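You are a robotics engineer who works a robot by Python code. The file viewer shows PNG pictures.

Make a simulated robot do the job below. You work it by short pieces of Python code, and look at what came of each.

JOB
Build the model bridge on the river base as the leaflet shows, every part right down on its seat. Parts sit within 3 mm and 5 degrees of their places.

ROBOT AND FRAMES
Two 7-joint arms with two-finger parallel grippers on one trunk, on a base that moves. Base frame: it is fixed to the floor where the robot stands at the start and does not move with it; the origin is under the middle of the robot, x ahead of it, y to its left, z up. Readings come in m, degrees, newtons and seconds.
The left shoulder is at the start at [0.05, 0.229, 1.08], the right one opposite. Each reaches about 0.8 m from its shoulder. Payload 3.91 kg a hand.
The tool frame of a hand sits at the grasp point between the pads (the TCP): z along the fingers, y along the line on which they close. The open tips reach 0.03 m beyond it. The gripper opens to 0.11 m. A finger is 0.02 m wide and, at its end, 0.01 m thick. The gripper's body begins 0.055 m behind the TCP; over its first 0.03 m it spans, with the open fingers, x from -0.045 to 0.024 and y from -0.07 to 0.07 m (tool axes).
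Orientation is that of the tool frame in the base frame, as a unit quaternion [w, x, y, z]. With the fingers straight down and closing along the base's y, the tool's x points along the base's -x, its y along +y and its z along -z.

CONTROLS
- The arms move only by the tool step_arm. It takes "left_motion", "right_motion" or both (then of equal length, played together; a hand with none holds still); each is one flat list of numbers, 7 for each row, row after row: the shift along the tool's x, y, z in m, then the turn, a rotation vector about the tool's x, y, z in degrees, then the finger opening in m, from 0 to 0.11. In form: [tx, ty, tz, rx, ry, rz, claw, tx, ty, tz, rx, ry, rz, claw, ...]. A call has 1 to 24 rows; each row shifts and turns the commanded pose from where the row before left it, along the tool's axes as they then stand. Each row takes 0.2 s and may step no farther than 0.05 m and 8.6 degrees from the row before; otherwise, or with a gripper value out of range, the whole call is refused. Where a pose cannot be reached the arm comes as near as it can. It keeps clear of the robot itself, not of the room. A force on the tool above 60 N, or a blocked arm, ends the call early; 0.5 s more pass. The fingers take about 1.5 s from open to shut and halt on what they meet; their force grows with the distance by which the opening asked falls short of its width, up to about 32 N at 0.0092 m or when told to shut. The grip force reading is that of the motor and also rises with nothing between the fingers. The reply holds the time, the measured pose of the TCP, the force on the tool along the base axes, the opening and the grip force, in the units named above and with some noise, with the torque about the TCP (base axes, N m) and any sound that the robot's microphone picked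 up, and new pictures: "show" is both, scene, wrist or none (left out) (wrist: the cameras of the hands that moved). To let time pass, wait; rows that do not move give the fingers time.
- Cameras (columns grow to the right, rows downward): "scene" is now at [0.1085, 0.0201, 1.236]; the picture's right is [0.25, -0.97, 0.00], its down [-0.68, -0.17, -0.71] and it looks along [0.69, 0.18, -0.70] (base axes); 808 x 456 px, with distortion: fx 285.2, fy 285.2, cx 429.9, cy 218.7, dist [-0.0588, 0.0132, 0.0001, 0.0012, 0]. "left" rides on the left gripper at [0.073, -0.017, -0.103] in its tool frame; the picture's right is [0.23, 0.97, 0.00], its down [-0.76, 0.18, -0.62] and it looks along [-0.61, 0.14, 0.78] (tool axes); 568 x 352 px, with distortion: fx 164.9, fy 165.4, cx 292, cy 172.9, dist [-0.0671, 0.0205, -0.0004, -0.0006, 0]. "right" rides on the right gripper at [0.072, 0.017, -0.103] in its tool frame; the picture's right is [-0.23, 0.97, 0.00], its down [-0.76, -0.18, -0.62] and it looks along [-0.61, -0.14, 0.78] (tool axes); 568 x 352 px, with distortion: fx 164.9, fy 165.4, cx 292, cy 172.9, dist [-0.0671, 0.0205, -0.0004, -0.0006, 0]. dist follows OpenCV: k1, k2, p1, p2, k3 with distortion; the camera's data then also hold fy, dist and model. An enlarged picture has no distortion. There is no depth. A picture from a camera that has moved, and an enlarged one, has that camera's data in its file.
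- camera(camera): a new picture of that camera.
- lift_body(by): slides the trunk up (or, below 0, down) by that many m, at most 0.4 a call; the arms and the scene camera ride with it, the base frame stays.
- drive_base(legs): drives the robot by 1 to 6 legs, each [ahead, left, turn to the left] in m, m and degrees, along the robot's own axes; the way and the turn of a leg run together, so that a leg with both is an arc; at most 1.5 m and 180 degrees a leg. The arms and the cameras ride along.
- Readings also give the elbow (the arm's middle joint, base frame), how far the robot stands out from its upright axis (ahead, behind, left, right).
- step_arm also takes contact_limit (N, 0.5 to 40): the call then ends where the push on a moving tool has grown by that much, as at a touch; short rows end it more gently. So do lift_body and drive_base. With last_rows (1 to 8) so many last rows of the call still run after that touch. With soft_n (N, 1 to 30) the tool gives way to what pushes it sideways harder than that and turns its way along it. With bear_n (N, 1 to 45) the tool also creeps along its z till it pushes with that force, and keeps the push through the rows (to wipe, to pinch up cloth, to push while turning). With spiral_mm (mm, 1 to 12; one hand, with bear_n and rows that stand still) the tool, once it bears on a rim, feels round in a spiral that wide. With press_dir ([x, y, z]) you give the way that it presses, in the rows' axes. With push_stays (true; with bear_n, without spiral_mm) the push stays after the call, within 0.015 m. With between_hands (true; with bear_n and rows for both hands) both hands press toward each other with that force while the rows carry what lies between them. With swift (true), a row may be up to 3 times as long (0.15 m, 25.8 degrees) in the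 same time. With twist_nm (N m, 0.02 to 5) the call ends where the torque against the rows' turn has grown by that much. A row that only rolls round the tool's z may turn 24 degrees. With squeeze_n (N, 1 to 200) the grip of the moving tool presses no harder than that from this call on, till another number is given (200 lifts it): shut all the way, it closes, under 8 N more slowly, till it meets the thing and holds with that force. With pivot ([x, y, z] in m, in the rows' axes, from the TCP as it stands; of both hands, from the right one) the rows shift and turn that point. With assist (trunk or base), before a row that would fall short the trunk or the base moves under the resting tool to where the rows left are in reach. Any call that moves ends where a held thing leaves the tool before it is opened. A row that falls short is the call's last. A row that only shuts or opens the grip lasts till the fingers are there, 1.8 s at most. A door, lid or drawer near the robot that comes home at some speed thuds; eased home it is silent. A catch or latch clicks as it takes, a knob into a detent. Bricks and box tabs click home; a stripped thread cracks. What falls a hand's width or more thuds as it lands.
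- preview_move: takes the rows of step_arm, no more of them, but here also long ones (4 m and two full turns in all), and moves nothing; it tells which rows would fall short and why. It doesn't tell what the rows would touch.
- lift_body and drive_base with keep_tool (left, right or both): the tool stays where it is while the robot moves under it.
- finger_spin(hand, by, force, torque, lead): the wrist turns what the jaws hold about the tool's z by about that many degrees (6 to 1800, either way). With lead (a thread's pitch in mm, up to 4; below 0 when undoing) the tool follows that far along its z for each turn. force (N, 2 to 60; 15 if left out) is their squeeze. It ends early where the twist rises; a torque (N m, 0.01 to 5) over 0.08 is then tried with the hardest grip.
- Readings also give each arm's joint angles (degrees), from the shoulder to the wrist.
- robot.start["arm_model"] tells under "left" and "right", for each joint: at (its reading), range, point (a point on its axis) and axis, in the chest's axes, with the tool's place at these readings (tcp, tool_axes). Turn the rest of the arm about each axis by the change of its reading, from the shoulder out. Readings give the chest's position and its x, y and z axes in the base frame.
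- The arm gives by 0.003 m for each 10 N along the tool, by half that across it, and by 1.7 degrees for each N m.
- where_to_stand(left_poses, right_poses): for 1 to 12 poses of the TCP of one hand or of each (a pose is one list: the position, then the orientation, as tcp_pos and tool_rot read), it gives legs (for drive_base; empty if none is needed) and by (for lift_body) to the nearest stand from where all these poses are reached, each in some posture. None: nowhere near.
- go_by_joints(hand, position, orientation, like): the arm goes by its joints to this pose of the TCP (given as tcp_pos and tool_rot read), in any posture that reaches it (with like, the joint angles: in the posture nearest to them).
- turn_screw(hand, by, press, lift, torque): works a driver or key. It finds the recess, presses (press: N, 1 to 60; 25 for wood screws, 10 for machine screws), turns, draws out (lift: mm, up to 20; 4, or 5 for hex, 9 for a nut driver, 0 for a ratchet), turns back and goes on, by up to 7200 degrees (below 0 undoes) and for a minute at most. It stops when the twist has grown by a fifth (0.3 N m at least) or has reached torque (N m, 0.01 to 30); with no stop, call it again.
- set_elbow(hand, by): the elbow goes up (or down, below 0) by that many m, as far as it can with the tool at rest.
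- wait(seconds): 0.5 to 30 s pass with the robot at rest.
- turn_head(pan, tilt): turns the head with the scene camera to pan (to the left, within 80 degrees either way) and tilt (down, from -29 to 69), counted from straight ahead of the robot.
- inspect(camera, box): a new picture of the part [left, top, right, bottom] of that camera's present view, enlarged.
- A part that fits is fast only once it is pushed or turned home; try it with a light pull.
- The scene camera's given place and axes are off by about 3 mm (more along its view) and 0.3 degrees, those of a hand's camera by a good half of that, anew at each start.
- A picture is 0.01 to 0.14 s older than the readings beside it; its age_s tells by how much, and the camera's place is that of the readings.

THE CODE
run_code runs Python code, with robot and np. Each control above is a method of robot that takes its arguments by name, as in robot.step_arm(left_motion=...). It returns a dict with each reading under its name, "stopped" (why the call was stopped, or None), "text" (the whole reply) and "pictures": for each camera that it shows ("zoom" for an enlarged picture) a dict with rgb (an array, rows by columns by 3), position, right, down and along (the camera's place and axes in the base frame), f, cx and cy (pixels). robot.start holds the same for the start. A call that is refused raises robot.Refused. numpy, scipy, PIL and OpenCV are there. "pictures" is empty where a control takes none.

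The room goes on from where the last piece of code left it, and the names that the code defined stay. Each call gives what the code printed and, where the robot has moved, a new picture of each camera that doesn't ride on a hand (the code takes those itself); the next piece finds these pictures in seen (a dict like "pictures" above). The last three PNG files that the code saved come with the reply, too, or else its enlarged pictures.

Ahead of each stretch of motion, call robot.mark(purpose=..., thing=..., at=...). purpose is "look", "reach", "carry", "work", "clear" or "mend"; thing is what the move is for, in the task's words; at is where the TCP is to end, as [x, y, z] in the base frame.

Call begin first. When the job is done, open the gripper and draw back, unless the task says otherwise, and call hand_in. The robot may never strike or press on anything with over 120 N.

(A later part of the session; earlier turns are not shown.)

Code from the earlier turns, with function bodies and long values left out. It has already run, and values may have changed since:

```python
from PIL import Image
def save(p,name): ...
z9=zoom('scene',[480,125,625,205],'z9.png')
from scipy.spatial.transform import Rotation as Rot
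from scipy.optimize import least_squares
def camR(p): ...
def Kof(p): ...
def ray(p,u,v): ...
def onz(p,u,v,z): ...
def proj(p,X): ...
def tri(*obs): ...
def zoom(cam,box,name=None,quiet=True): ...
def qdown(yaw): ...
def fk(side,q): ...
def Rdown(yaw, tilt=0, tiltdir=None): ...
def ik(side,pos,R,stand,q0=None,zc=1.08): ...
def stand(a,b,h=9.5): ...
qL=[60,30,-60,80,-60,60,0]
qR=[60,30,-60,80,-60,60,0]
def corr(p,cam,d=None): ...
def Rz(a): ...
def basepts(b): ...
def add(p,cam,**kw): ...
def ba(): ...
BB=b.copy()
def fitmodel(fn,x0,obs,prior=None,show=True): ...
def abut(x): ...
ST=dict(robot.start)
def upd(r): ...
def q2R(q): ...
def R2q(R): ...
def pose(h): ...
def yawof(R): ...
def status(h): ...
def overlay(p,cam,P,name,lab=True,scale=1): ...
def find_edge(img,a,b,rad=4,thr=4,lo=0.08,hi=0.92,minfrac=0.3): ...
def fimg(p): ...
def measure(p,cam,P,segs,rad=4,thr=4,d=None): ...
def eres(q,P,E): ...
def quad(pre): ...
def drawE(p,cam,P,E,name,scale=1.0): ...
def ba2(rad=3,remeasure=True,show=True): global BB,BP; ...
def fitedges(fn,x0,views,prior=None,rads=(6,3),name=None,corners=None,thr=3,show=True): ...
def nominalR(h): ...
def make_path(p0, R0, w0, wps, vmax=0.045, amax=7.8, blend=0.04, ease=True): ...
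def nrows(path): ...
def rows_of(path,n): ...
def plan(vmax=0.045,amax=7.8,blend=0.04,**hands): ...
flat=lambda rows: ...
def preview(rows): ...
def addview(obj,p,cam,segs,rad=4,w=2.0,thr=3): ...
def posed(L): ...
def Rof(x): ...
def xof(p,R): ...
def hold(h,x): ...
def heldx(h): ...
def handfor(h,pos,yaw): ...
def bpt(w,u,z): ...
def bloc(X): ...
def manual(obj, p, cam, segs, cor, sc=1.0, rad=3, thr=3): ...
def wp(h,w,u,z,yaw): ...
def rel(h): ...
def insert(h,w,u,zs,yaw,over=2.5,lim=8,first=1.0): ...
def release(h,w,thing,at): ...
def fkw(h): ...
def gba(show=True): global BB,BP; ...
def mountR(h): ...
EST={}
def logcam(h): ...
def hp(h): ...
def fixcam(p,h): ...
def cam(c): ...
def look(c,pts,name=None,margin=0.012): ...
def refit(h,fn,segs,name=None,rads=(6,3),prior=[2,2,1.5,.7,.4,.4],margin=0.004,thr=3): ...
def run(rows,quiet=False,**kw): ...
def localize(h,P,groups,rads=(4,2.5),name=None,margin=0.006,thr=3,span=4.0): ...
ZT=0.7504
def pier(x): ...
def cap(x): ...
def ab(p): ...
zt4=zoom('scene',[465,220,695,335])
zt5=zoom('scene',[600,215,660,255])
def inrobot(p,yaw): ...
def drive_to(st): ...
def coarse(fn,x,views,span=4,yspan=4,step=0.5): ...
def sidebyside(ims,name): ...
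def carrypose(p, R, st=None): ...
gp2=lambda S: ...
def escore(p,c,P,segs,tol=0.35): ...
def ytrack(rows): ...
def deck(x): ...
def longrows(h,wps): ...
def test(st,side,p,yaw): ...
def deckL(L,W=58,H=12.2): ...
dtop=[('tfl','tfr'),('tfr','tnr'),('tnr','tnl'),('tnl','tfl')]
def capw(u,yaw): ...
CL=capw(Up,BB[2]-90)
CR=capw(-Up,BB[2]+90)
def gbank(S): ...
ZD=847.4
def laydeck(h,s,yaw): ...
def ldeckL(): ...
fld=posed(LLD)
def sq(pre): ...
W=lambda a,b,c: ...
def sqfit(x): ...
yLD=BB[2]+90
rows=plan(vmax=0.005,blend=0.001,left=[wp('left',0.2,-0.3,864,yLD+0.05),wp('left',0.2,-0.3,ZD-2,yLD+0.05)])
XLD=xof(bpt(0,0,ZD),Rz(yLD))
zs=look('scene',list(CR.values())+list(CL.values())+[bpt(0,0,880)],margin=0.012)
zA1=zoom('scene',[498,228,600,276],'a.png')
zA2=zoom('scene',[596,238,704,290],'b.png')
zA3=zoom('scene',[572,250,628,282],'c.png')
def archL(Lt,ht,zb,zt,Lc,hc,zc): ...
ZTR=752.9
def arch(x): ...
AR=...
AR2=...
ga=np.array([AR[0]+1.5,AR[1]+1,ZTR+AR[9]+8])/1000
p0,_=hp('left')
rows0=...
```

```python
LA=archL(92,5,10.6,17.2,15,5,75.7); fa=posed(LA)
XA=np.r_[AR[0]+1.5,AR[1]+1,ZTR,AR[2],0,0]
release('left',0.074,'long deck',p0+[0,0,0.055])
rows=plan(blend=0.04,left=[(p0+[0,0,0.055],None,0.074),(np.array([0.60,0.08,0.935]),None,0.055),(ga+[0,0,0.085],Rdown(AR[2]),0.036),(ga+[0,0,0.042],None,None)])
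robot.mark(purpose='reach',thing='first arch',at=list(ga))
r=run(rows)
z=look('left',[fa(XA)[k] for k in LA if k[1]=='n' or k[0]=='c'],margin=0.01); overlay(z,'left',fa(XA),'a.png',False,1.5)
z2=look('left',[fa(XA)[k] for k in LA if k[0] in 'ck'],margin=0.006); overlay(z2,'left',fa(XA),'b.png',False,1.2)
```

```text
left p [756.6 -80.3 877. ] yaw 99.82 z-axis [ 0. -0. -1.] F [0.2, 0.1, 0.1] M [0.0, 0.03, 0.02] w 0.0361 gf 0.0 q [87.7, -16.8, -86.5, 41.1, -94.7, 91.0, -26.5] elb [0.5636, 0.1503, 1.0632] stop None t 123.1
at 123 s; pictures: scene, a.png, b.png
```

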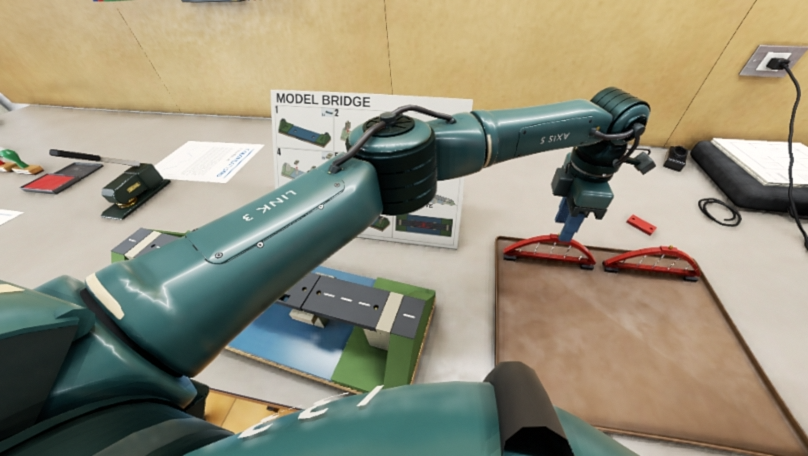

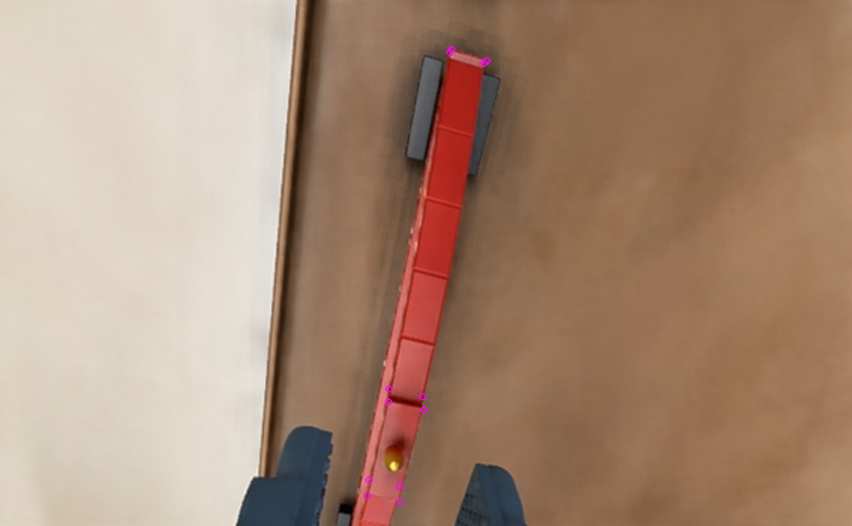

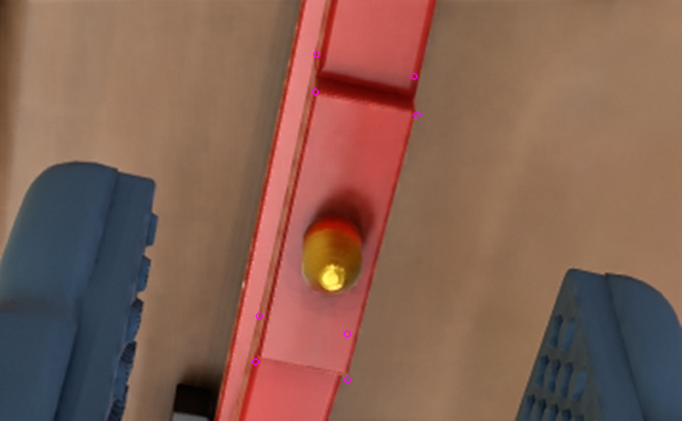

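```python
acr=[('cnl','cnr'),('cnl','cfl'),('cnr','cfr')]
z3=look('left',[fa(XA)[k] for k in('tnl','tnr','bnl','bnr')],margin=0.012)
XAh=fitedges(fa,XA,[(z2,'left',acr),(z3,'left',[('tnl','tnr')])],prior=[3,3,1,.7,.3,.1],rads=(8,4))
g=(Rof(XAh)@[0,0,75.7+8]+XAh[:3])/1000
rows=plan(vmax=0.02,left=[(g,Rdown(XAh[3]),0.030)]); rows['left'].append([0,0,0,0,0,0,0.0])
r=run(rows)
z=look('left',[fa(XAh)[k] for k in LA if k[1]=='n' or k[0]=='c'],margin=0.01); overlay(z,'left',fa(XAh),'a.png',False,1.5)
z3=look('left',[fa(XAh)[k] for k in('tnl','tnr','bnl','bnr')]+[(Rof(XAh)@[-60,0,10]+XAh[:3])/1000],margin=0.008); overlay(z3,'left',fa(XAh),'b.png',False,1.3)
zs=look('scene',list(fa(XAh).values()),margin=0.012); overlay(zs,'scene',fa(XAh),'c.png',False)
hold('left',XAh)
```

```text
[756.61 -80.09 751.83 100.69  -0.05   0.04] [(3, 3, 1.35), (1, 1, 0.23)]
left p [757.2 -80.7 835.2] yaw 100.55 z-axis [ 0.0041  0.0018 -1.    ] F [0.0, -0.1, 0.5] M [0.0, 0.0, -0.01] w 0.0094 gf 31.7 q [82.9, -17.3, -89.2, 39.5, -96.7, 86.5, -26.7] elb [0.559, 0.1468, 1.046] stop None t 125.0
in hand [-0.15  0.35 83.31] [0.18 0.11 0.15]
at 125 s; pictures: scene, a.png, b.png, c.png
```

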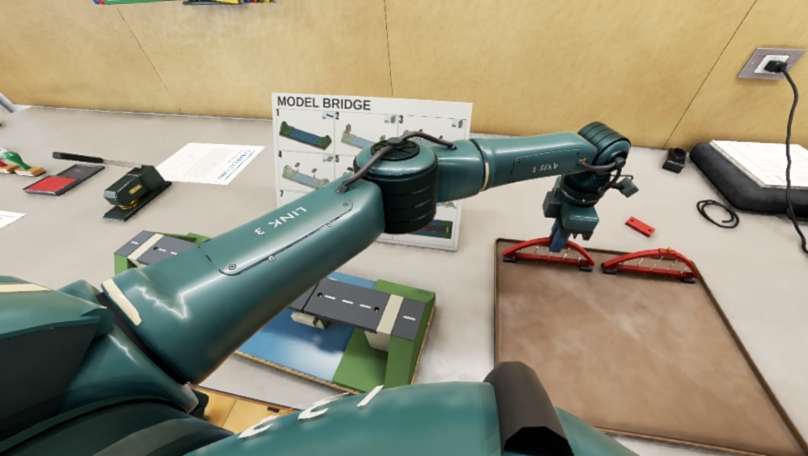

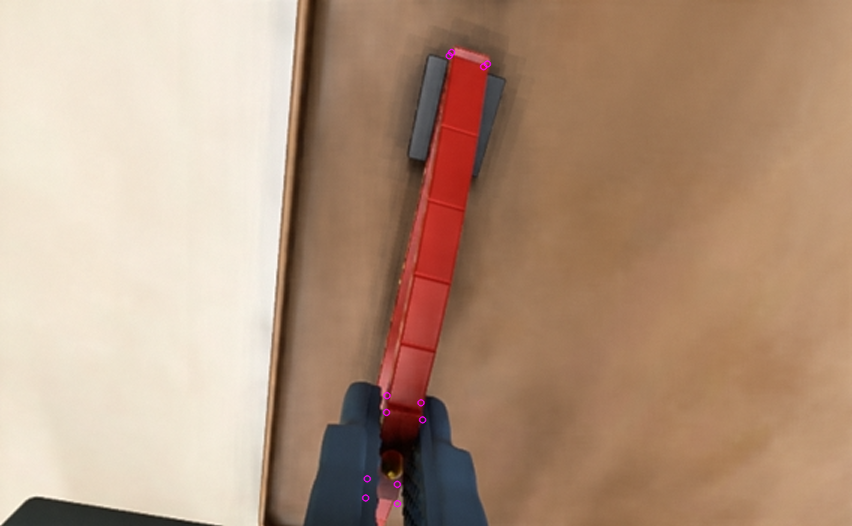

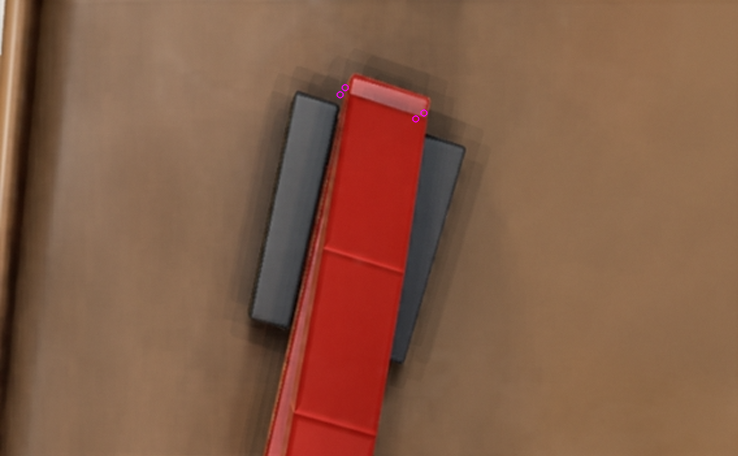

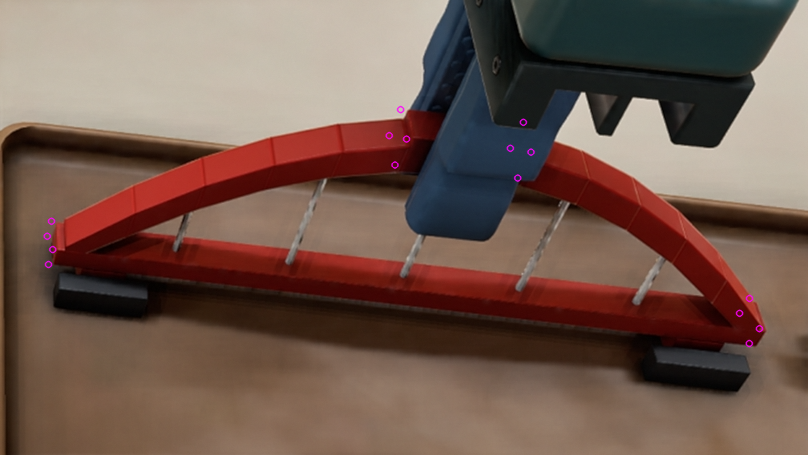

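```python
yA=BB[2]+90; Wa=21.0
p0,_=hp('left')
rows=plan(blend=0.03,left=[(p0+[0,0,0.05],None,0),(np.array([0.64,-0.02,0.975]),Rdown(98),0),wp('left',Wa+2,-25,895,yA),wp('left',Wa+2,0,885,yA),wp('left',Wa+2,0,870,yA)]); preview(rows)
robot.mark(purpose='carry',thing='first arch',at=list(wp('left',Wa,0,849.3,yA)[0]))
r=run(rows)
def ldeck2():
    P=deckL(218,57.9,12.2)
    for s,S in((1,'f'),(-1,'n')):
        for t,T in((1,'l'),(-1,'r')):
            for a,A in((1,'o'),(-1,'i')):
                for b,Bq in((1,'o'),(-1,'i')): P['s'+S+T+A+Bq]=(s*(78.1+a*6.55),t*(21+b*5.55),12.2)
    return P
LD=posed(ldeck2())(XLD)
z=look('left',[LD[k] for k in('tnl','tnr','snlii','snrii')]+[bpt(21,-20,930)],margin=0.008); overlay(z,'left',{**LD,**{'a'+k:v for k,v in fa(heldx('left')).items()}},'a.png',False,1.5)
zs=look('scene',list(fa(heldx('left')).values())+[LD[k] for k in('tnl','tfl')],margin=0.008); overlay(zs,'scene',{**LD,**{'a'+k:v for k,v in fa(heldx('left')).items()}},'b.png',False)
```

```text
preview 16 rows: every row is in reach
left p [505.2 383.2 954.7] yaw 94.37 z-axis [-0.0056 -0.0002 -1.    ] F [-0.4, 0.2, -0.4] M [0.05, 0.01, -0.02] w 0.0094 gf 31.7 q [85.6, 90.0, -71.5, 131.0, -80.5, 100.8, -47.9] elb [0.2562, 0.5452, 1.0887] stop None t 128.7
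at 129 s; pictures: scene, a.png, b.png
```

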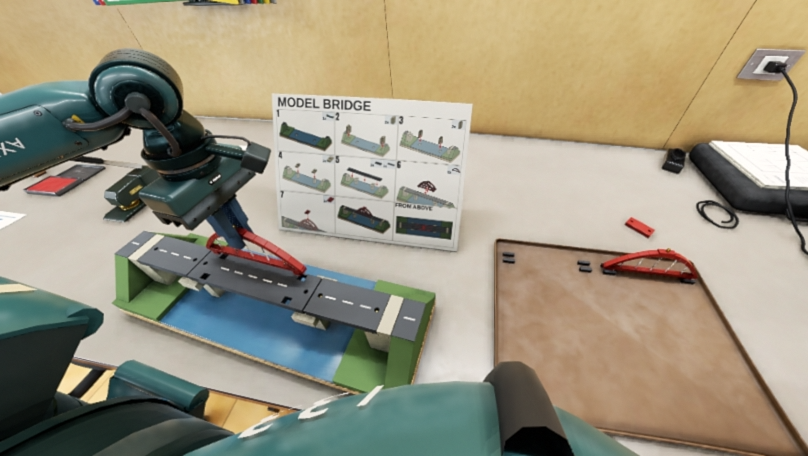

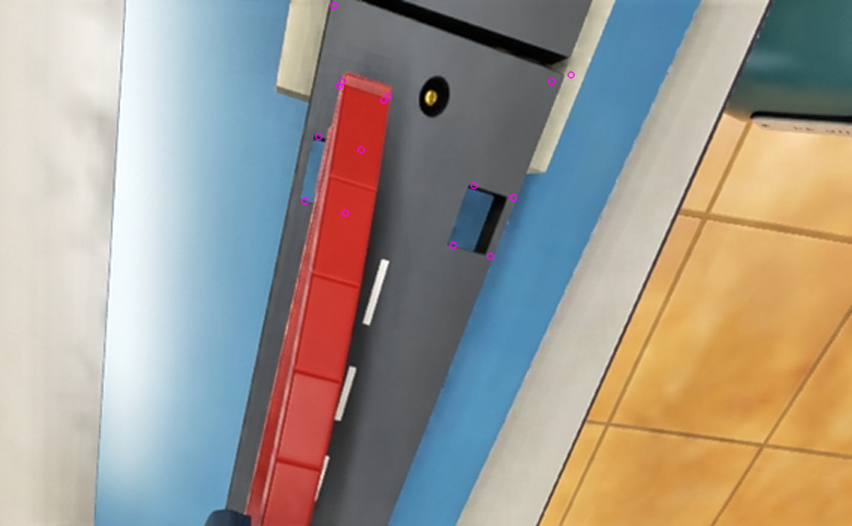

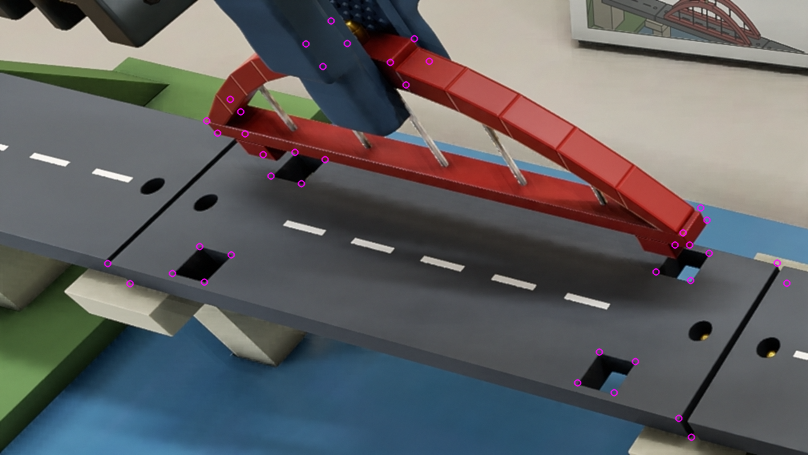

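```python
gdeck=[sq('snl')+[('tnl','tnr',.1,.9),('tnl','tfl',.02,.45),('tnr','tfr',.02,.4)]]
localize('left',LD,gdeck,span=4); rel('left')
xa=heldx('left'); Pa=fa(xa)
zf1=look('scene',[Pa['tnl'],Pa['tnr'],LD['snrii'],LD['snroo'],LD['snrio']],margin=0.008); overlay(zf1,'scene',{**LD,**{'a'+k:v for k,v in Pa.items()}},'a.png',False)
zf2=look('scene',[Pa['tfl'],Pa['tfr'],LD['sfrii'],LD['sfroo'],LD['sfrio']],margin=0.008); overlay(zf2,'scene',{**LD,**{'a'+k:v for k,v in Pa.items()}},'b.png',False)
zf3=look('left',[Pa['tnl'],Pa['tnr'],LD['snrii'],LD['snroo'],LD['snrio']],margin=0.006); overlay(zf3,'left',{**LD,**{'a'+k:v for k,v in Pa.items()}},'c.png',False,1.3)
```

```text
localize [-1.8  -0.31 -0.53  0.01 -0.    0.01] [(7, 7, 0.22)]
held at (w,u,z) [ 18.56  -0.26 870.93] yaw-base 90.31 tilt [0.5  0.08]
at 129 s; pictures: a.png, b.png, c.png
```

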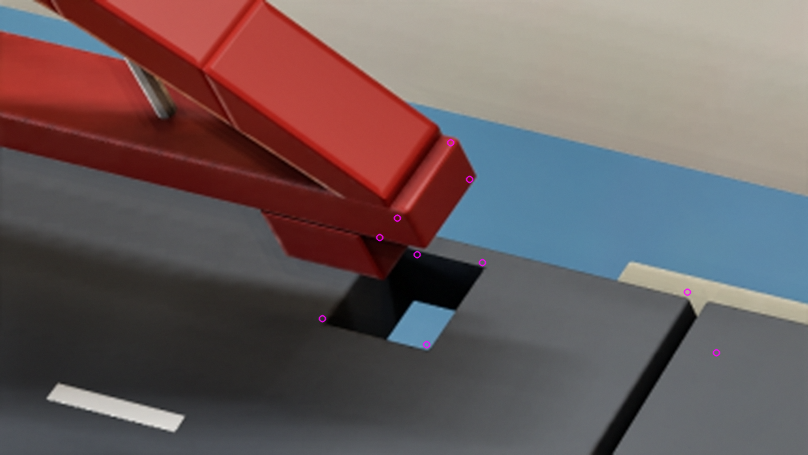

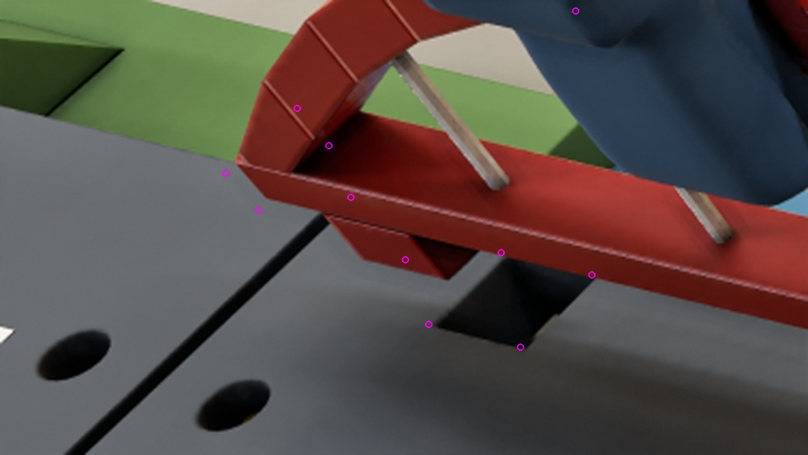

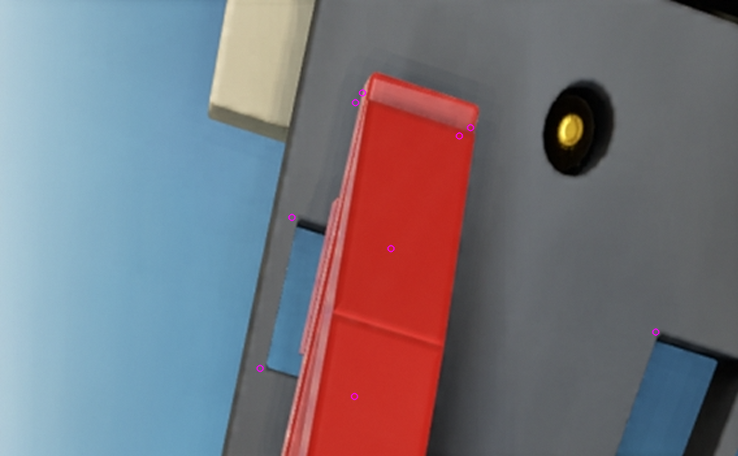

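```python
def archL2(Lt=92,zb=10.6,zt=17.2,fl=6,fw=5,zf=1.5,ht=4.8):
    P=archL(Lt,ht,zb,zt,15,4.8,75.7)
    for s,S in((1,'f'),(-1,'n')):
        for t,T in((1,'l'),(-1,'r')):
            for a,A in((1,'o'),(-1,'i')):
                P['u'+S+T+A]=(s*(78+a*fl),t*fw,zb); P['v'+S+T+A]=(s*(78+a*fl),t*fw,zf)
    return P
def sc(d,k): return {n:((u+.5)/k-.5,(v+.5)/k-.5) for n,(u,v) in d.items()}
def jointfit(obs,x0,dims0,dimsig,show=True):
    # obs: (picture, cam, arch corners, deck corners); each camera gets a small shift of its own
    cams=sorted({o[1] for o in obs}); nd=len(dims0)
    def f(x):
        P=posed(archL2(*x[6:6+nd]))(x[:6]); r=[]
        for p,c,da,dd in obs:
            o=x[6+nd+3*cams.index(c):][:3]; q=corr(p,c); q['position']=q['position']+o/1000; s=1/(0.25e-3*p['f']/(0.5 if c=='scene' else 0.18))
            for k,uv in da.items(): r+=list((proj(q,P[k])[0]-uv)*s)
            for k,uv in dd.items(): r+=list((proj(q,LD[k])[0]-uv)*s)
        return np.r_[r,(x[:6]-x0)/[3,3,1.5,1,.7,.7],(x[6:6+nd]-dims0)/dimsig,x[6+nd:]/np.tile([1.5,1.5,.7],len(cams))]
    s=least_squares(f,np.r_[x0,dims0,np.zeros(3*len(cams))],loss='soft_l1'); x=s.x
    print('arch at',bloc(x[:3]/1000).round(2),'yaw-base %.2f'%(x[3]-BB[2]),'tilt',x[4:6].round(2),'dims',x[6:6+nd].round(2),'shifts',cams,x[6+nd:].round(2),'rms',np.sqrt((s.fun**2).mean()).round(2))
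    return x,cams
obs=[(zf1,'scene',dict(tnl=(408,211),tnr=(452,138),bnl=(427,248),bnr=(476,176),unli=(263,211),vnli=(285,256),vnlo=(385,278)),dict(snrii=(323,325),snroi=(428,351),snroo=(485,267))),
 (zf2,'scene',dict(tfl=(236,161),bfl=(266,197),uflo=(326,216),ufli=(411,236),vflo=(361,259),vfli=(449,279)),dict(sfroi=(437,328),sfrii=(529,349),sfrio=(596,279),sfroo=(508,258))),
 (zf3,'left',sc(dict(tnr=(372,72),tnl=(480,106),unro=(335,198),unri=(300,352)),1.3),sc(dict(snroo=(298,220),snrio=(266,369),snloi=(657,336)),1.3))]
xj,cams=jointfit(obs,xa,np.array([92,10.6,17.2,6,5,1.5,4.8]),np.array([2,1,1,.5,.5,1,.3]))
```

```text
arch at [ 19.11  -1.62 873.29] yaw-base 90.22 tilt [ 0.3 -0.2] dims [91.85 10.45 17.25  5.9   5.19  2.4   4.83] shifts ['left', 'scene'] [ 0.59 -0.01  0.36 -0.36 -0.61  1.75] rms 0.81
at 129 s; pictures: none, as the robot has not moved
```

```python
t,R=EST['left']; EST['left']=(t+xj[13:16]/1000,R); hold('left',xj[:6]-[0,0,0.7,0,0,0])
ZA=859.6-10.5
rows=plan(vmax=0.005,blend=0.001,left=[wp('left',Wa,0,865,yA),wp('left',Wa,0,ZA-2,yA)])
r=run(rows,contact_limit=5); rel('left')
LA2=archL2(91.9,10.5,17.2,6,5.1,2.2,4.8); fa2=posed(LA2)
XA1=xof(bpt(Wa,0,ZA),Rz(yA))
zs=look('scene',list(fa2(XA1).values())+[LD[k] for k in('tnl','tfl')],margin=0.008); overlay(zs,'scene',{k:v for k,v in fa2(XA1).items() if k[0] in 'tbc'},'b.png',False)
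z=look('left',[LD[k] for k in('tnl','tnr','snlii','snrii')]+[bpt(21,-40,900)],'a.png',margin=0.008)
```

```text
in hand [ 1.15  0.39 82.01] [-0.02 -0.16  0.07]
STOPPED stopped in row 7 (left hand): the force on the tool changed by as much as was asked; the commanded pose now lies on the row's line, as far along as the tool got
left p [505.9 385.2 931.7] yaw 93.81 z-axis [ 0.0042  0.0016 -1.    ] F [0.4, -0.4, 0.5] M [0.0, 0.02, 0.02] w 0.0094 gf 31.6 q [82.5, 91.0, -73.7, 131.6, -84.3, 96.4, -49.3] elb [0.2565, 0.5444, 1.0863] stop stopped in row 7 (left hand): the force on the tool changed by as much as was asked; the commanded pose now lies on the row's line, as far along as the tool got t 130.7
held at (w,u,z) [ 22.64   0.52 849.85] yaw-base 89.73 tilt [-0.24 -0.26]
at 131 s; pictures: scene, b.png, a.png
```

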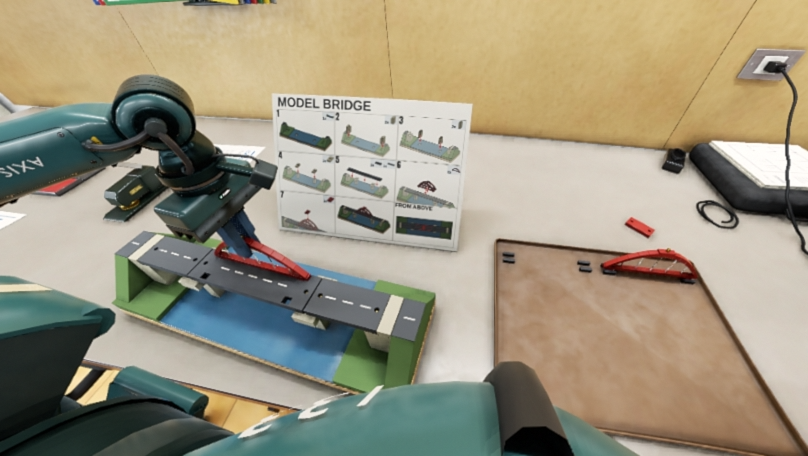

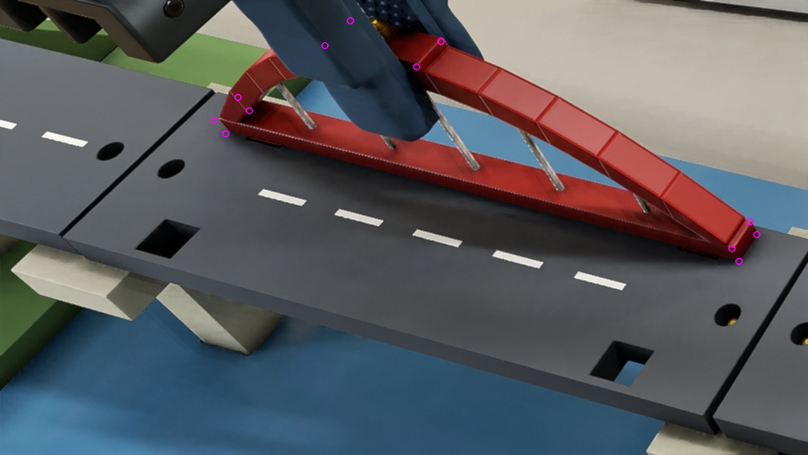

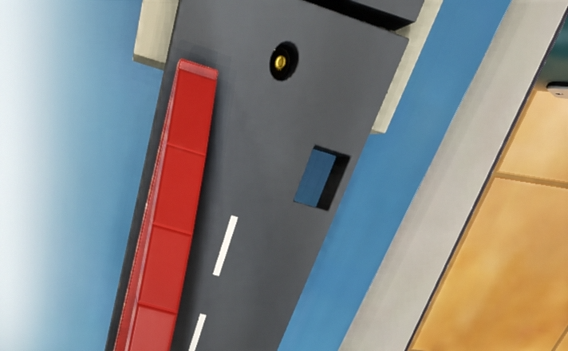

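```python
zB=zoom('scene',[615,208,665,244],'a.png')
def brace(x):  # local y along the long side
    cx,cy,yaw,D,W,H,hp_=x; P={}
    for t,T in((1,'l'),(-1,'r')):
        P['o'+T]=(0,t*hp_,H)
        for s,S in((1,'f'),(-1,'n')):
            P['b'+S+T]=(s*D/2,t*W/2,0);P['t'+S+T]=(s*D/2,t*W/2,H)
    return {k:(Rz(yaw)@np.array(v)+[cx,cy,ZT*1000])/1000 for k,v in P.items()}
BR=fitmodel(brace,[935,-300,-30,28,58,9,21],[(zt5,'scene',{'tnl':(208,160),'tnr':(482,336),'tfr':(562,273),'bnl':(186,189),'bnr':(461,366),'or':(484,279)}),(z9,'scene',{'tfl':(621,191),'tfr':(726,233),'tnl':(597,212),'bnl':(592,225),'ol':(624,206),'or':(699,237)})])
overlay(zB,'scene',brace(BR),'a.png')
gb=np.array([BR[0]/1000,BR[1]/1000,0.783]); ga2=np.array([AR2[0]/1000,AR2[1]/1000,0.836])
print(robot.where_to_stand(left_poses=[list(ga2)+qdown(100),list(ga2+[0,0,.05])+qdown(100)],right_poses=[list(gb)+qdown(BR[2]),list(gb+[0,0,.05])+qdown(BR[2])])['text'])
for a,b,h in [(-0.165,-0.30,15),(-0.165,-0.33,15),(-0.165,-0.33,10),(-0.165,-0.36,10),(-0.165,-0.36,18)]:
    st=stand(a,b,h); print(np.round(st,3),ik('left',ga2,Rdown(100),st,qL),ik('right',gb,Rdown(BR[2]),st,qR),ik('right',gb,Rdown(BR[2]-180),st,qR)[:2])
```

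```text
[ 935.1 -291.9  -31.7   29.7   57.5    8.9   20.9] rms 0.67
legs: None
by: None
[ 0.281 -0.258 15.   ] (array([ 85., -21., -94.,  42., -91.,  85., -32.]), 0.0, array([ 0.58, -0.07,  1.05])) (array([  79.,   18.,  -90.,   42.,  -94.,   80., -109.]), 0.0, array([ 0.69, -0.46,  1.03])) (array([ 79.,  18., -90.,  42., -94.,  80.,  71.]), 0.0)
[ 0.286 -0.287 15.   ] (array([ 85., -14., -94.,  51., -92.,  85., -30.]), 0.0, array([ 0.58, -0.07,  1.05])) (array([  80.,   14.,  -91.,   39.,  -94.,   80., -108.]), 0.0, array([ 0.7 , -0.47,  1.03])) (array([ 80.,  14., -91.,  39., -94.,  80.,  72.]), 0.0)
[ 0.286 -0.287 10.   ] (array([ 85.,  -5., -93.,  60., -93.,  85., -25.]), 0.0, array([ 0.6 , -0.05,  1.05])) (array([  80.,   -1.,  -92.,   19.,  -92.,   80., -118.]), 0.0, array([ 0.67, -0.42,  1.03])) (array([ 80.,  -1., -92.,  19., -92.,  80.,  62.]), 0.0)
[ 0.291 -0.317 10.   ] (array([ 85.,   1., -93.,  66., -94.,  85., -24.]), 0.0, array([ 0.61, -0.05,  1.05])) (array([  80.,  -10.,  -92.,    8.,  -91.,   80., -121.]), 3.0, array([ 0.66, -0.41,  1.03])) (array([ 80., -10., -91.,   8., -92.,  80.,  59.]), 3.0)
[ 0.291 -0.317 18.   ] (array([ 85., -12., -94.,  54., -92.,  85., -32.]), 0.0, array([ 0.58, -0.07,  1.05])) (array([  80.,   16.,  -91.,   43.,  -94.,   80., -103.]), 0.0, array([ 0.71, -0.49,  1.03])) (array([ 80.,  16., -91.,  43., -94.,  80.,  77.]), 0.0)
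at 131 s; pictures: scene, a.png
```

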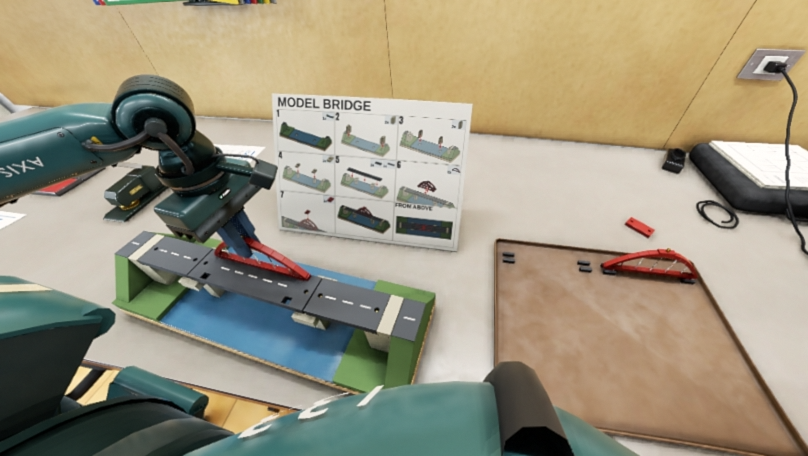

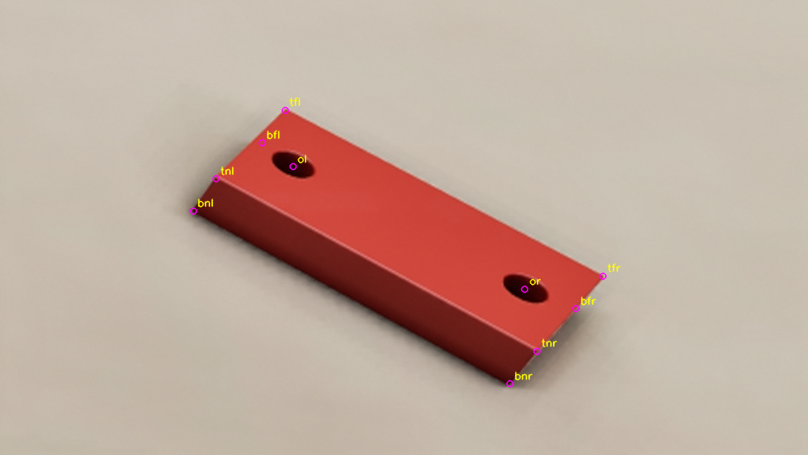

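```python
P3=(0.288,-0.297,16.0)
p0,_=hp('left')
release('left',0.024,'first arch',p0+[0,0,0.06])
pa,Ra=carrypose(ga2+[-0.03,0,0.10],Rdown(AR2[2]),P3)
rows=plan(blend=0.03,left=[(p0+[0,0,0.07],None,None),(p0+[0.06,-0.17,0.065],None,0.03),(pa,Ra,0.036)]); preview(rows)
robot.mark(purpose='reach',thing='second arch',at=list(ga2))
r=run(rows)
r=drive_to(P3)
za=look('scene',list(fa2(np.r_[AR2[:2],ZTR,AR2[2],0,0]).values()),margin=0.008); overlay(za,'scene',{k:v for k,v in fa2(np.r_[AR2[:2],ZTR,AR2[2],0,0]).items() if k[0] in 'tbc'},'a.png',False)
overlay(cam('left'),'left',{k:v for k,v in fa2(np.r_[AR2[:2],ZTR,AR2[2],0,0]).items() if k[0] in 'tc'},'b.png',False,1.3)
```

```text
preview 14 rows: every row is in reach
left p [699.5 -69.2 935.9] yaw 88.87 z-axis [-0.0043 -0.007  -1.    ] F [0.1, 0.6, -1.5] M [0.04, 0.0, 0.0] w 0.0352 gf 0.0 q [92.0, -6.8, -84.2, 65.8, -90.1, 95.6, -22.6] elb [0.573, 0.2005, 1.0962] stop None t 134.6
drive None [0.2886, -0.2998, 15.3] aim [ 0.288 -0.297 16.   ]
at 138 s; pictures: scene, a.png, b.png
```

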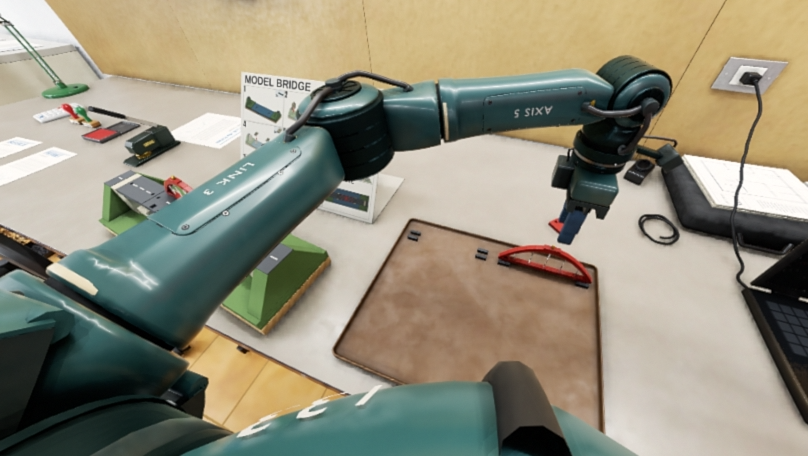

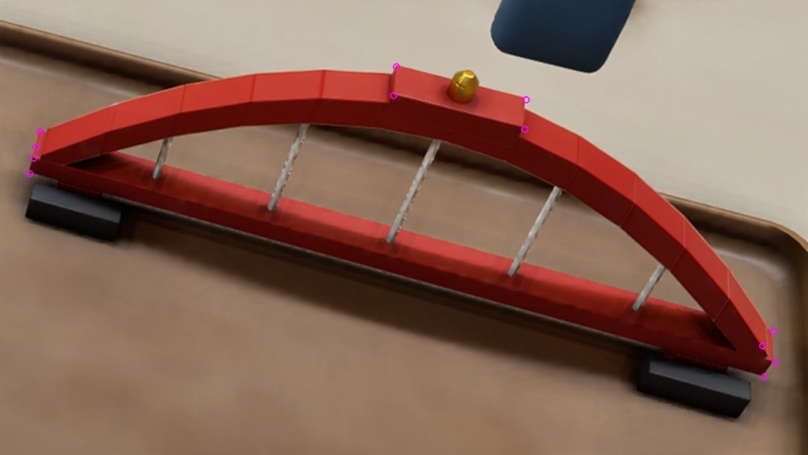

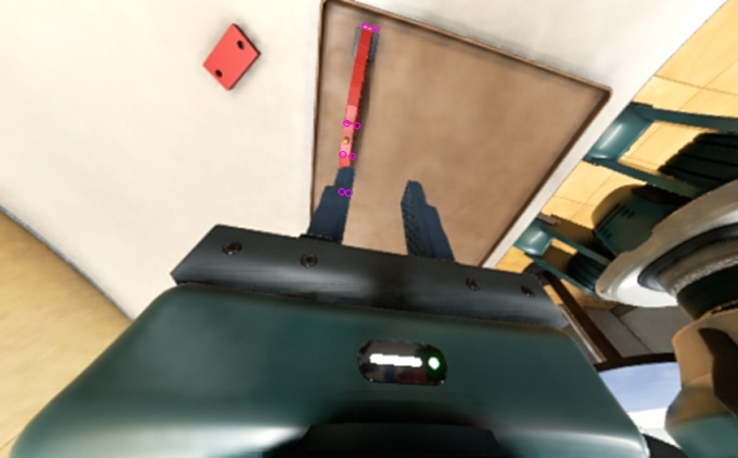

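```python
XA=np.r_[AR2[0]+1.5,AR2[1]+0.5,ZTR-1,AR2[2],0,0]
g=(XA[:3]+[0,0,83.7])/1000
r=run(plan(blend=0.02,left=[(g+[0,0,0.07],Rdown(XA[3]),0.034),(g+[0,0,0.042],None,None)]))
z2=look('left',[fa2(XA)[k] for k in LA2 if k[0] in 'ck'],margin=0.006); z3=look('left',[fa2(XA)[k] for k in('tnl','tnr','bnl','bnr')],margin=0.012)
im=[]
for z in(z2,z3):
    overlay(z,'left',{k:v for k,v in fa2(XA).items() if k[0] in 'tc'},'a.png',False,1); im.append(np.array(Image.open('a.png')))
sidebyside(im,'a.png')
```

```text
left p [ 791.7 -280.9  878.8] yaw 100.14 z-axis [ 0.0015 -0.0013 -1.    ] F [0.0, 0.6, -0.5] M [-0.03, -0.01, 0.04] w 0.0338 gf 0.1 q [87.1, -11.0, -88.3, 54.5, -93.7, 90.1, -29.9] elb [0.584, -0.0661, 1.0689] stop None t 139.0
at 139 s; pictures: scene, a.png
```

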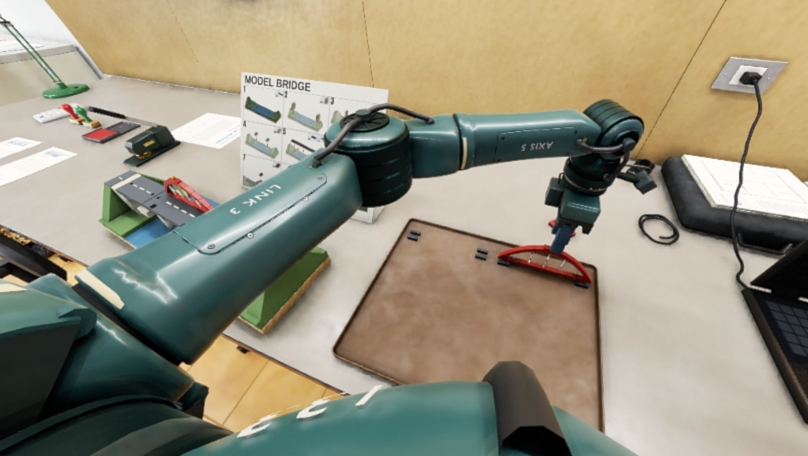

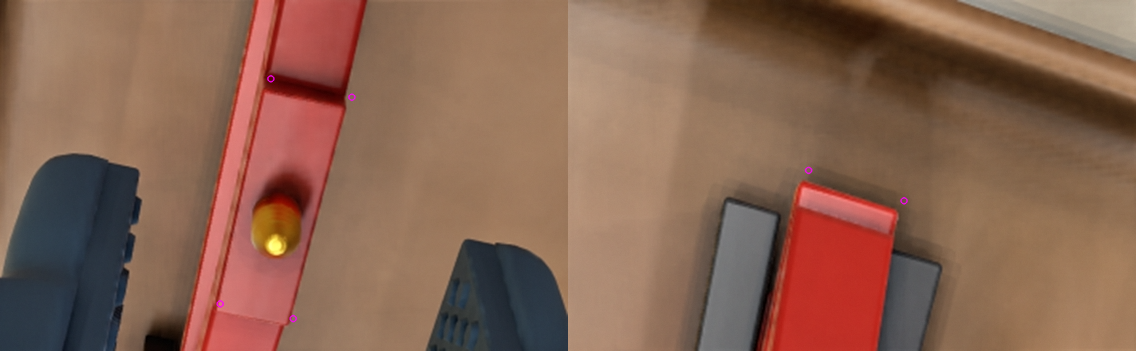

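```python
XAh=fitmodel(fa2,XA,[(z2,'left',dict(cnr=(265,88),cnl=(346,106),cfr=(217,311),cfl=(288,325))),(z3,'left',dict(tnr=(232,181),tnl=(330,212)))],prior=[3,3,1,.5,.3,.1])
g=(Rof(XAh)@[0,0,75.7+8]+XAh[:3])/1000
rows=plan(vmax=0.02,left=[(g,Rdown(XAh[3]),0.030)]); rows['left'].append([0,0,0,0,0,0,0.0])
r=run(rows); hold('left',XAh)
assert 0.007<ST['left_width']<0.012
z=look('left',[fa2(XAh)[k] for k in LA2 if k[1]=='n' or k[0]=='c'],margin=0.01); overlay(z,'left',{k:v for k,v in fa2(XAh).items() if k[0] in 'tc'},'a.png',False,1.3)
B2=(0.165,0.19,11.0)
pa,Ra=carrypose(*wp('left',-Wa+10,40,950,yA)[:2],B2)
XB=np.r_[BR[0]+2,BR[1]+2,ZT*1000,BR[2],0,0]; gb=(XB[:3]+[0,0,32.5])/1000
p0,_=hp('left')
rows=plan(blend=0.04,left=[(p0+[0,0,0.06],None,0),(p0+[-0.08,0.07,0.13],None,0),(pa,Ra,0)],right=[(np.array([0.88,-0.50,0.92]),Rdown(-38),0.078),(gb+[0,0,0.075],Rdown(XB[3]),None),(gb+[0,0,0.03],None,None)]); preview(rows); ytrack(rows)
print(pa,hp('right')[0])
for h in rows:
    p,R=hp(h); tr=[]
    for rw in rows[h]:
        p=p+R@rw[:3]; R=R@Rot.from_rotvec(rw[3:6],degrees=True).as_matrix(); tr.append(p.round(2).tolist())
    print(h,tr)
```

```text
[ 792.3 -280.8  752.2  100.3    0.1    0.1] rms 0.65
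left p [ 792.1 -281.5  833.6] yaw 100.55 z-axis [ 0.0028  0.0003 -1.    ] F [0.0, -0.3, -0.2] M [0.01, 0.0, 0.04] w 0.0095 gf 31.9 q [83.0, -11.5, -91.0, 52.7, -95.8, 86.1, -30.3] elb [0.5832, -0.0693, 1.0444] stop None t 140.9
in hand [-0.88 -0.23 81.89] [ 0.19  0.07 -0.3 ]
preview 12 rows: every row is in reach
min distance of the hands 0.322
[ 0.5749 -0.0481  1.0319] [ 0.7635 -0.6705  0.9322]
left [[0.79, -0.28, 0.85], [0.79, -0.28, 0.89], [0.77, -0.26, 0.92], [0.74, -0.24, 0.94], [0.72, -0.22, 0.96], [0.7, -0.19, 0.97], [0.67, -0.16, 0.98], [0.65, -0.14, 0.99], [0.63, -0.11, 1.01], [0.6, -0.08, 1.02], [0.58, -0.06, 1.03], [0.57, -0.05, 1.03]]
right [[0.78, -0.65, 0.93], [0.8, -0.61, 0.93], [0.83, -0.58, 0.93], [0.85, -0.54, 0.92], [0.87, -0.51, 0.92], [0.89, -0.47, 0.91], [0.9, -0.43, 0.9], [0.91, -0.38, 0.89], [0.92, -0.34, 0.87], [0.93, -0.3, 0.86], [0.94, -0.29, 0.83], [0.94, -0.29, 0.81]]
at 141 s; pictures: scene, a.png
```

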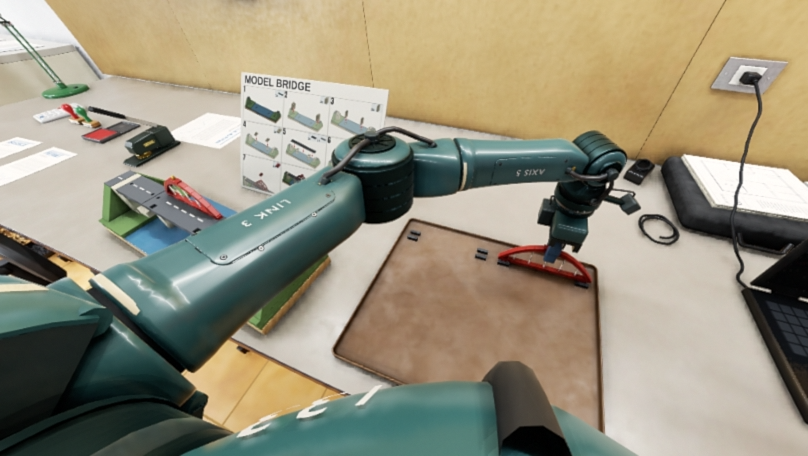

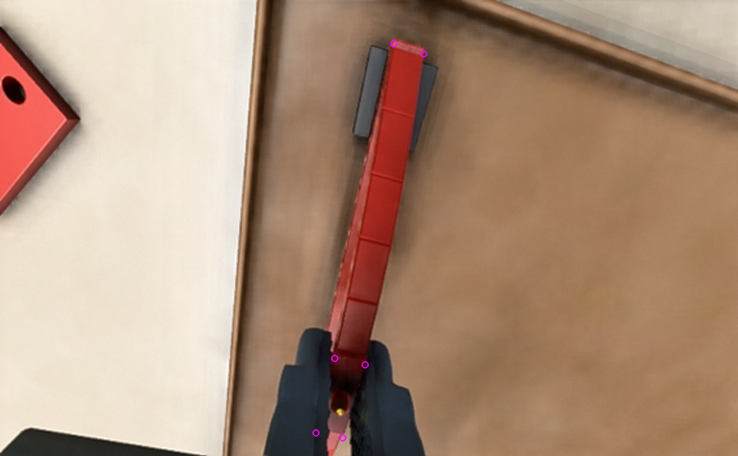

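```python
robot.mark(purpose='reach',thing='top brace',at=list(gb))
r=run(rows)
LB={k:v*1000-[0,0,ZT*1000] for k,v in brace([0,0,0,29.8,57.8,9,21]).items()}; fb=posed(LB)
z=look('right',list(fb(XB).values()),margin=0.01); vs=[(z,'right',dtop)]
x=coarse(fb,XB,vs,4,2,0.5); XBh=fitedges(fb,x,vs,prior=[5,5,1.2,3,.1,.1],rads=(5,3),name='a.png')
```

```text
left p [ 575.8  -48.1 1032.3] yaw 98.44 z-axis [-0.0004  0.0056 -1.    ] F [0.5, 0.1, 0.0] M [0.01, 0.04, 0.02] w 0.0095 gf 31.4 q [104.7, 47.7, -77.9, 121.1, -69.3, 104.3, -19.9] elb [0.4241, 0.195, 1.1429] stop None t 143.8
right p [ 937.6 -289.5  811.7] yaw -31.58 z-axis [-0.0039  0.0011 -1.    ] F [-0.6, 0.4, -1.2] M [-0.01, -0.01, 0.04] w 0.0781 gf 0.1 q [81.9, 11.3, -89.8, 36.3, -93.4, 82.9, -107.8] elb [0.6979, -0.4685, 1.0408] stop None t 143.8
[ 936.47 -290.65  751.06  -32.02   -0.01    0.02] [(4, 4, 0.23)]
at 144 s; pictures: scene, a.png
```

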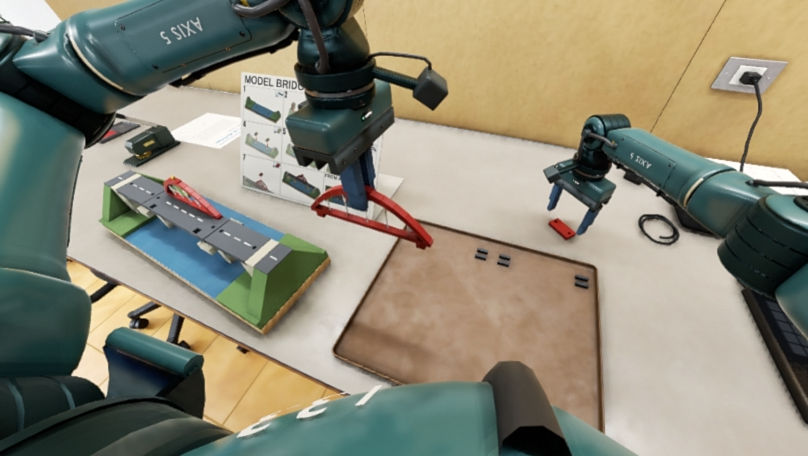

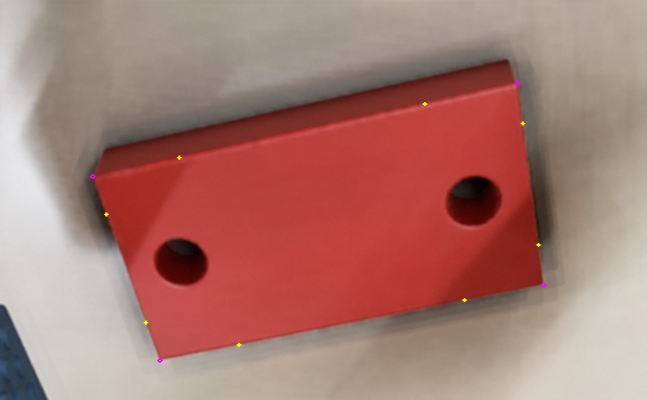

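```python
g=(XBh[:3]+[0,0,31.3])/1000
r=run(plan(vmax=0.01,right=[(g,Rdown(XBh[3]),0.072)]),contact_limit=4)
r=run({'right':[[0,0,0,0,0,0,0.0]]})
z=look('right',list(fb(XBh).values()),margin=0.005); vs=[(z,'right',dtop)]
x=coarse(fb,XBh,vs,2,0,0.4); x=fitedges(fb,x,vs,prior=[5,5,1.2,3,.3,.3],rads=(5,3),name='a.png'); hold('right',x)
```

```text
right p [ 936.  -290.1  783.6] yaw -31.91 z-axis [-0.0005 -0.0019 -1.    ] F [-0.2, 0.2, -0.2] M [0.0, 0.06, 0.0] w 0.0721 gf 0.0 q [79.3, 9.8, -90.4, 33.5, -94.0, 80.1, -108.6] elb [0.6963, -0.46, 1.0264] stop None t 145.4
right p [ 936.1 -290.6  783.6] yaw -32.30 z-axis [ 0.0044  0.0008 -1.    ] F [0.3, 0.3, 0.1] M [0.02, -0.04, 0.0] w 0.0569 gf 31.3 q [79.3, 10.2, -90.4, 34.1, -94.1, 79.9, -107.9] elb [0.6969, -0.462, 1.0254] stop None t 146.5
[ 935.27 -290.3   751.01  -32.37   -0.17   -0.01] [(4, 4, 0.19)]
in hand [ 1.17  0.02 32.38] [-0.27  0.16 -0.11]
at 147 s; pictures: scene, a.png
```

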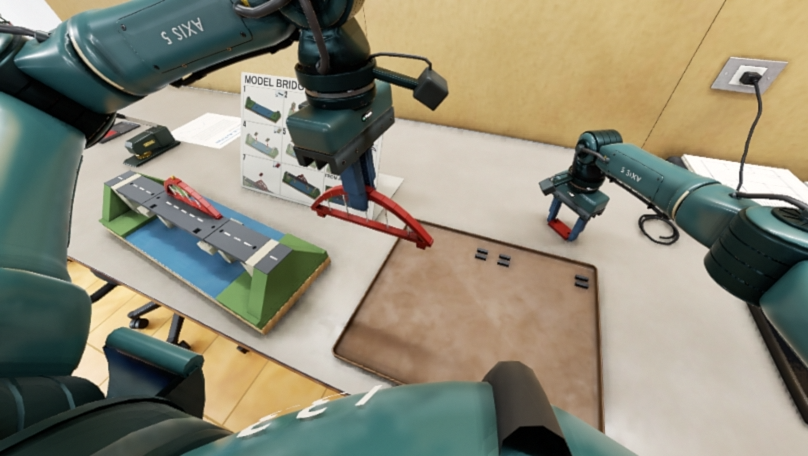

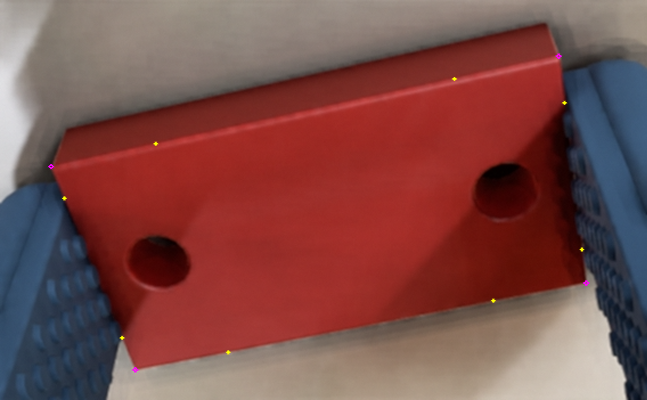

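```python
yB=BB[2]-90
pb,Rb=carrypose(*wp('right',20,-350,945,yB)[:2],B2)
p0,_=hp('right')
rows=plan(blend=0.04,right=[(p0+[-0.003,0,0.075],None,0),(pb,Rb,0)]); preview(rows); print(pb,yawof(Rb))
robot.mark(purpose='carry',thing='second arch and top brace',at=list(wp('left',-Wa,0,ZA,yA)[0]))
r=run(rows)
r=drive_to(B2)
zs=look('scene',list(fa2(XA1).values())+[LD[k] for k in('tnl','tfl')],margin=0.008); overlay(zs,'scene',{k:v for k,v in fa2(XA1).items() if k[0] in 'tbc'},'b.png',False)
rel('left'); save(cam('left'),'a.png')
```

```text
preview 10 rows: every row is in reach
[ 0.6632 -0.4293  0.9774] -81.43408138662532
right p [ 663.8 -428.7  976.8] yaw -81.24 z-axis [ 0.0076 -0.0065 -0.9999] F [-0.3, 0.3, 0.7] M [-0.05, 0.01, 0.02] w 0.0569 gf 31.8 q [97.7, 61.2, -80.0, 130.4, -76.6, 100.5, -12.7] elb [0.6225, -0.7172, 1.1135] stop None t 149.0
drive None [0.159, 0.1834, 11.3] aim [ 0.165  0.19  11.   ]
held at (w,u,z) [-13.49  40.95 951.56] yaw-base 89.96 tilt [ 0.16 -0.24]
at 154 s; pictures: scene, b.png, a.png
```

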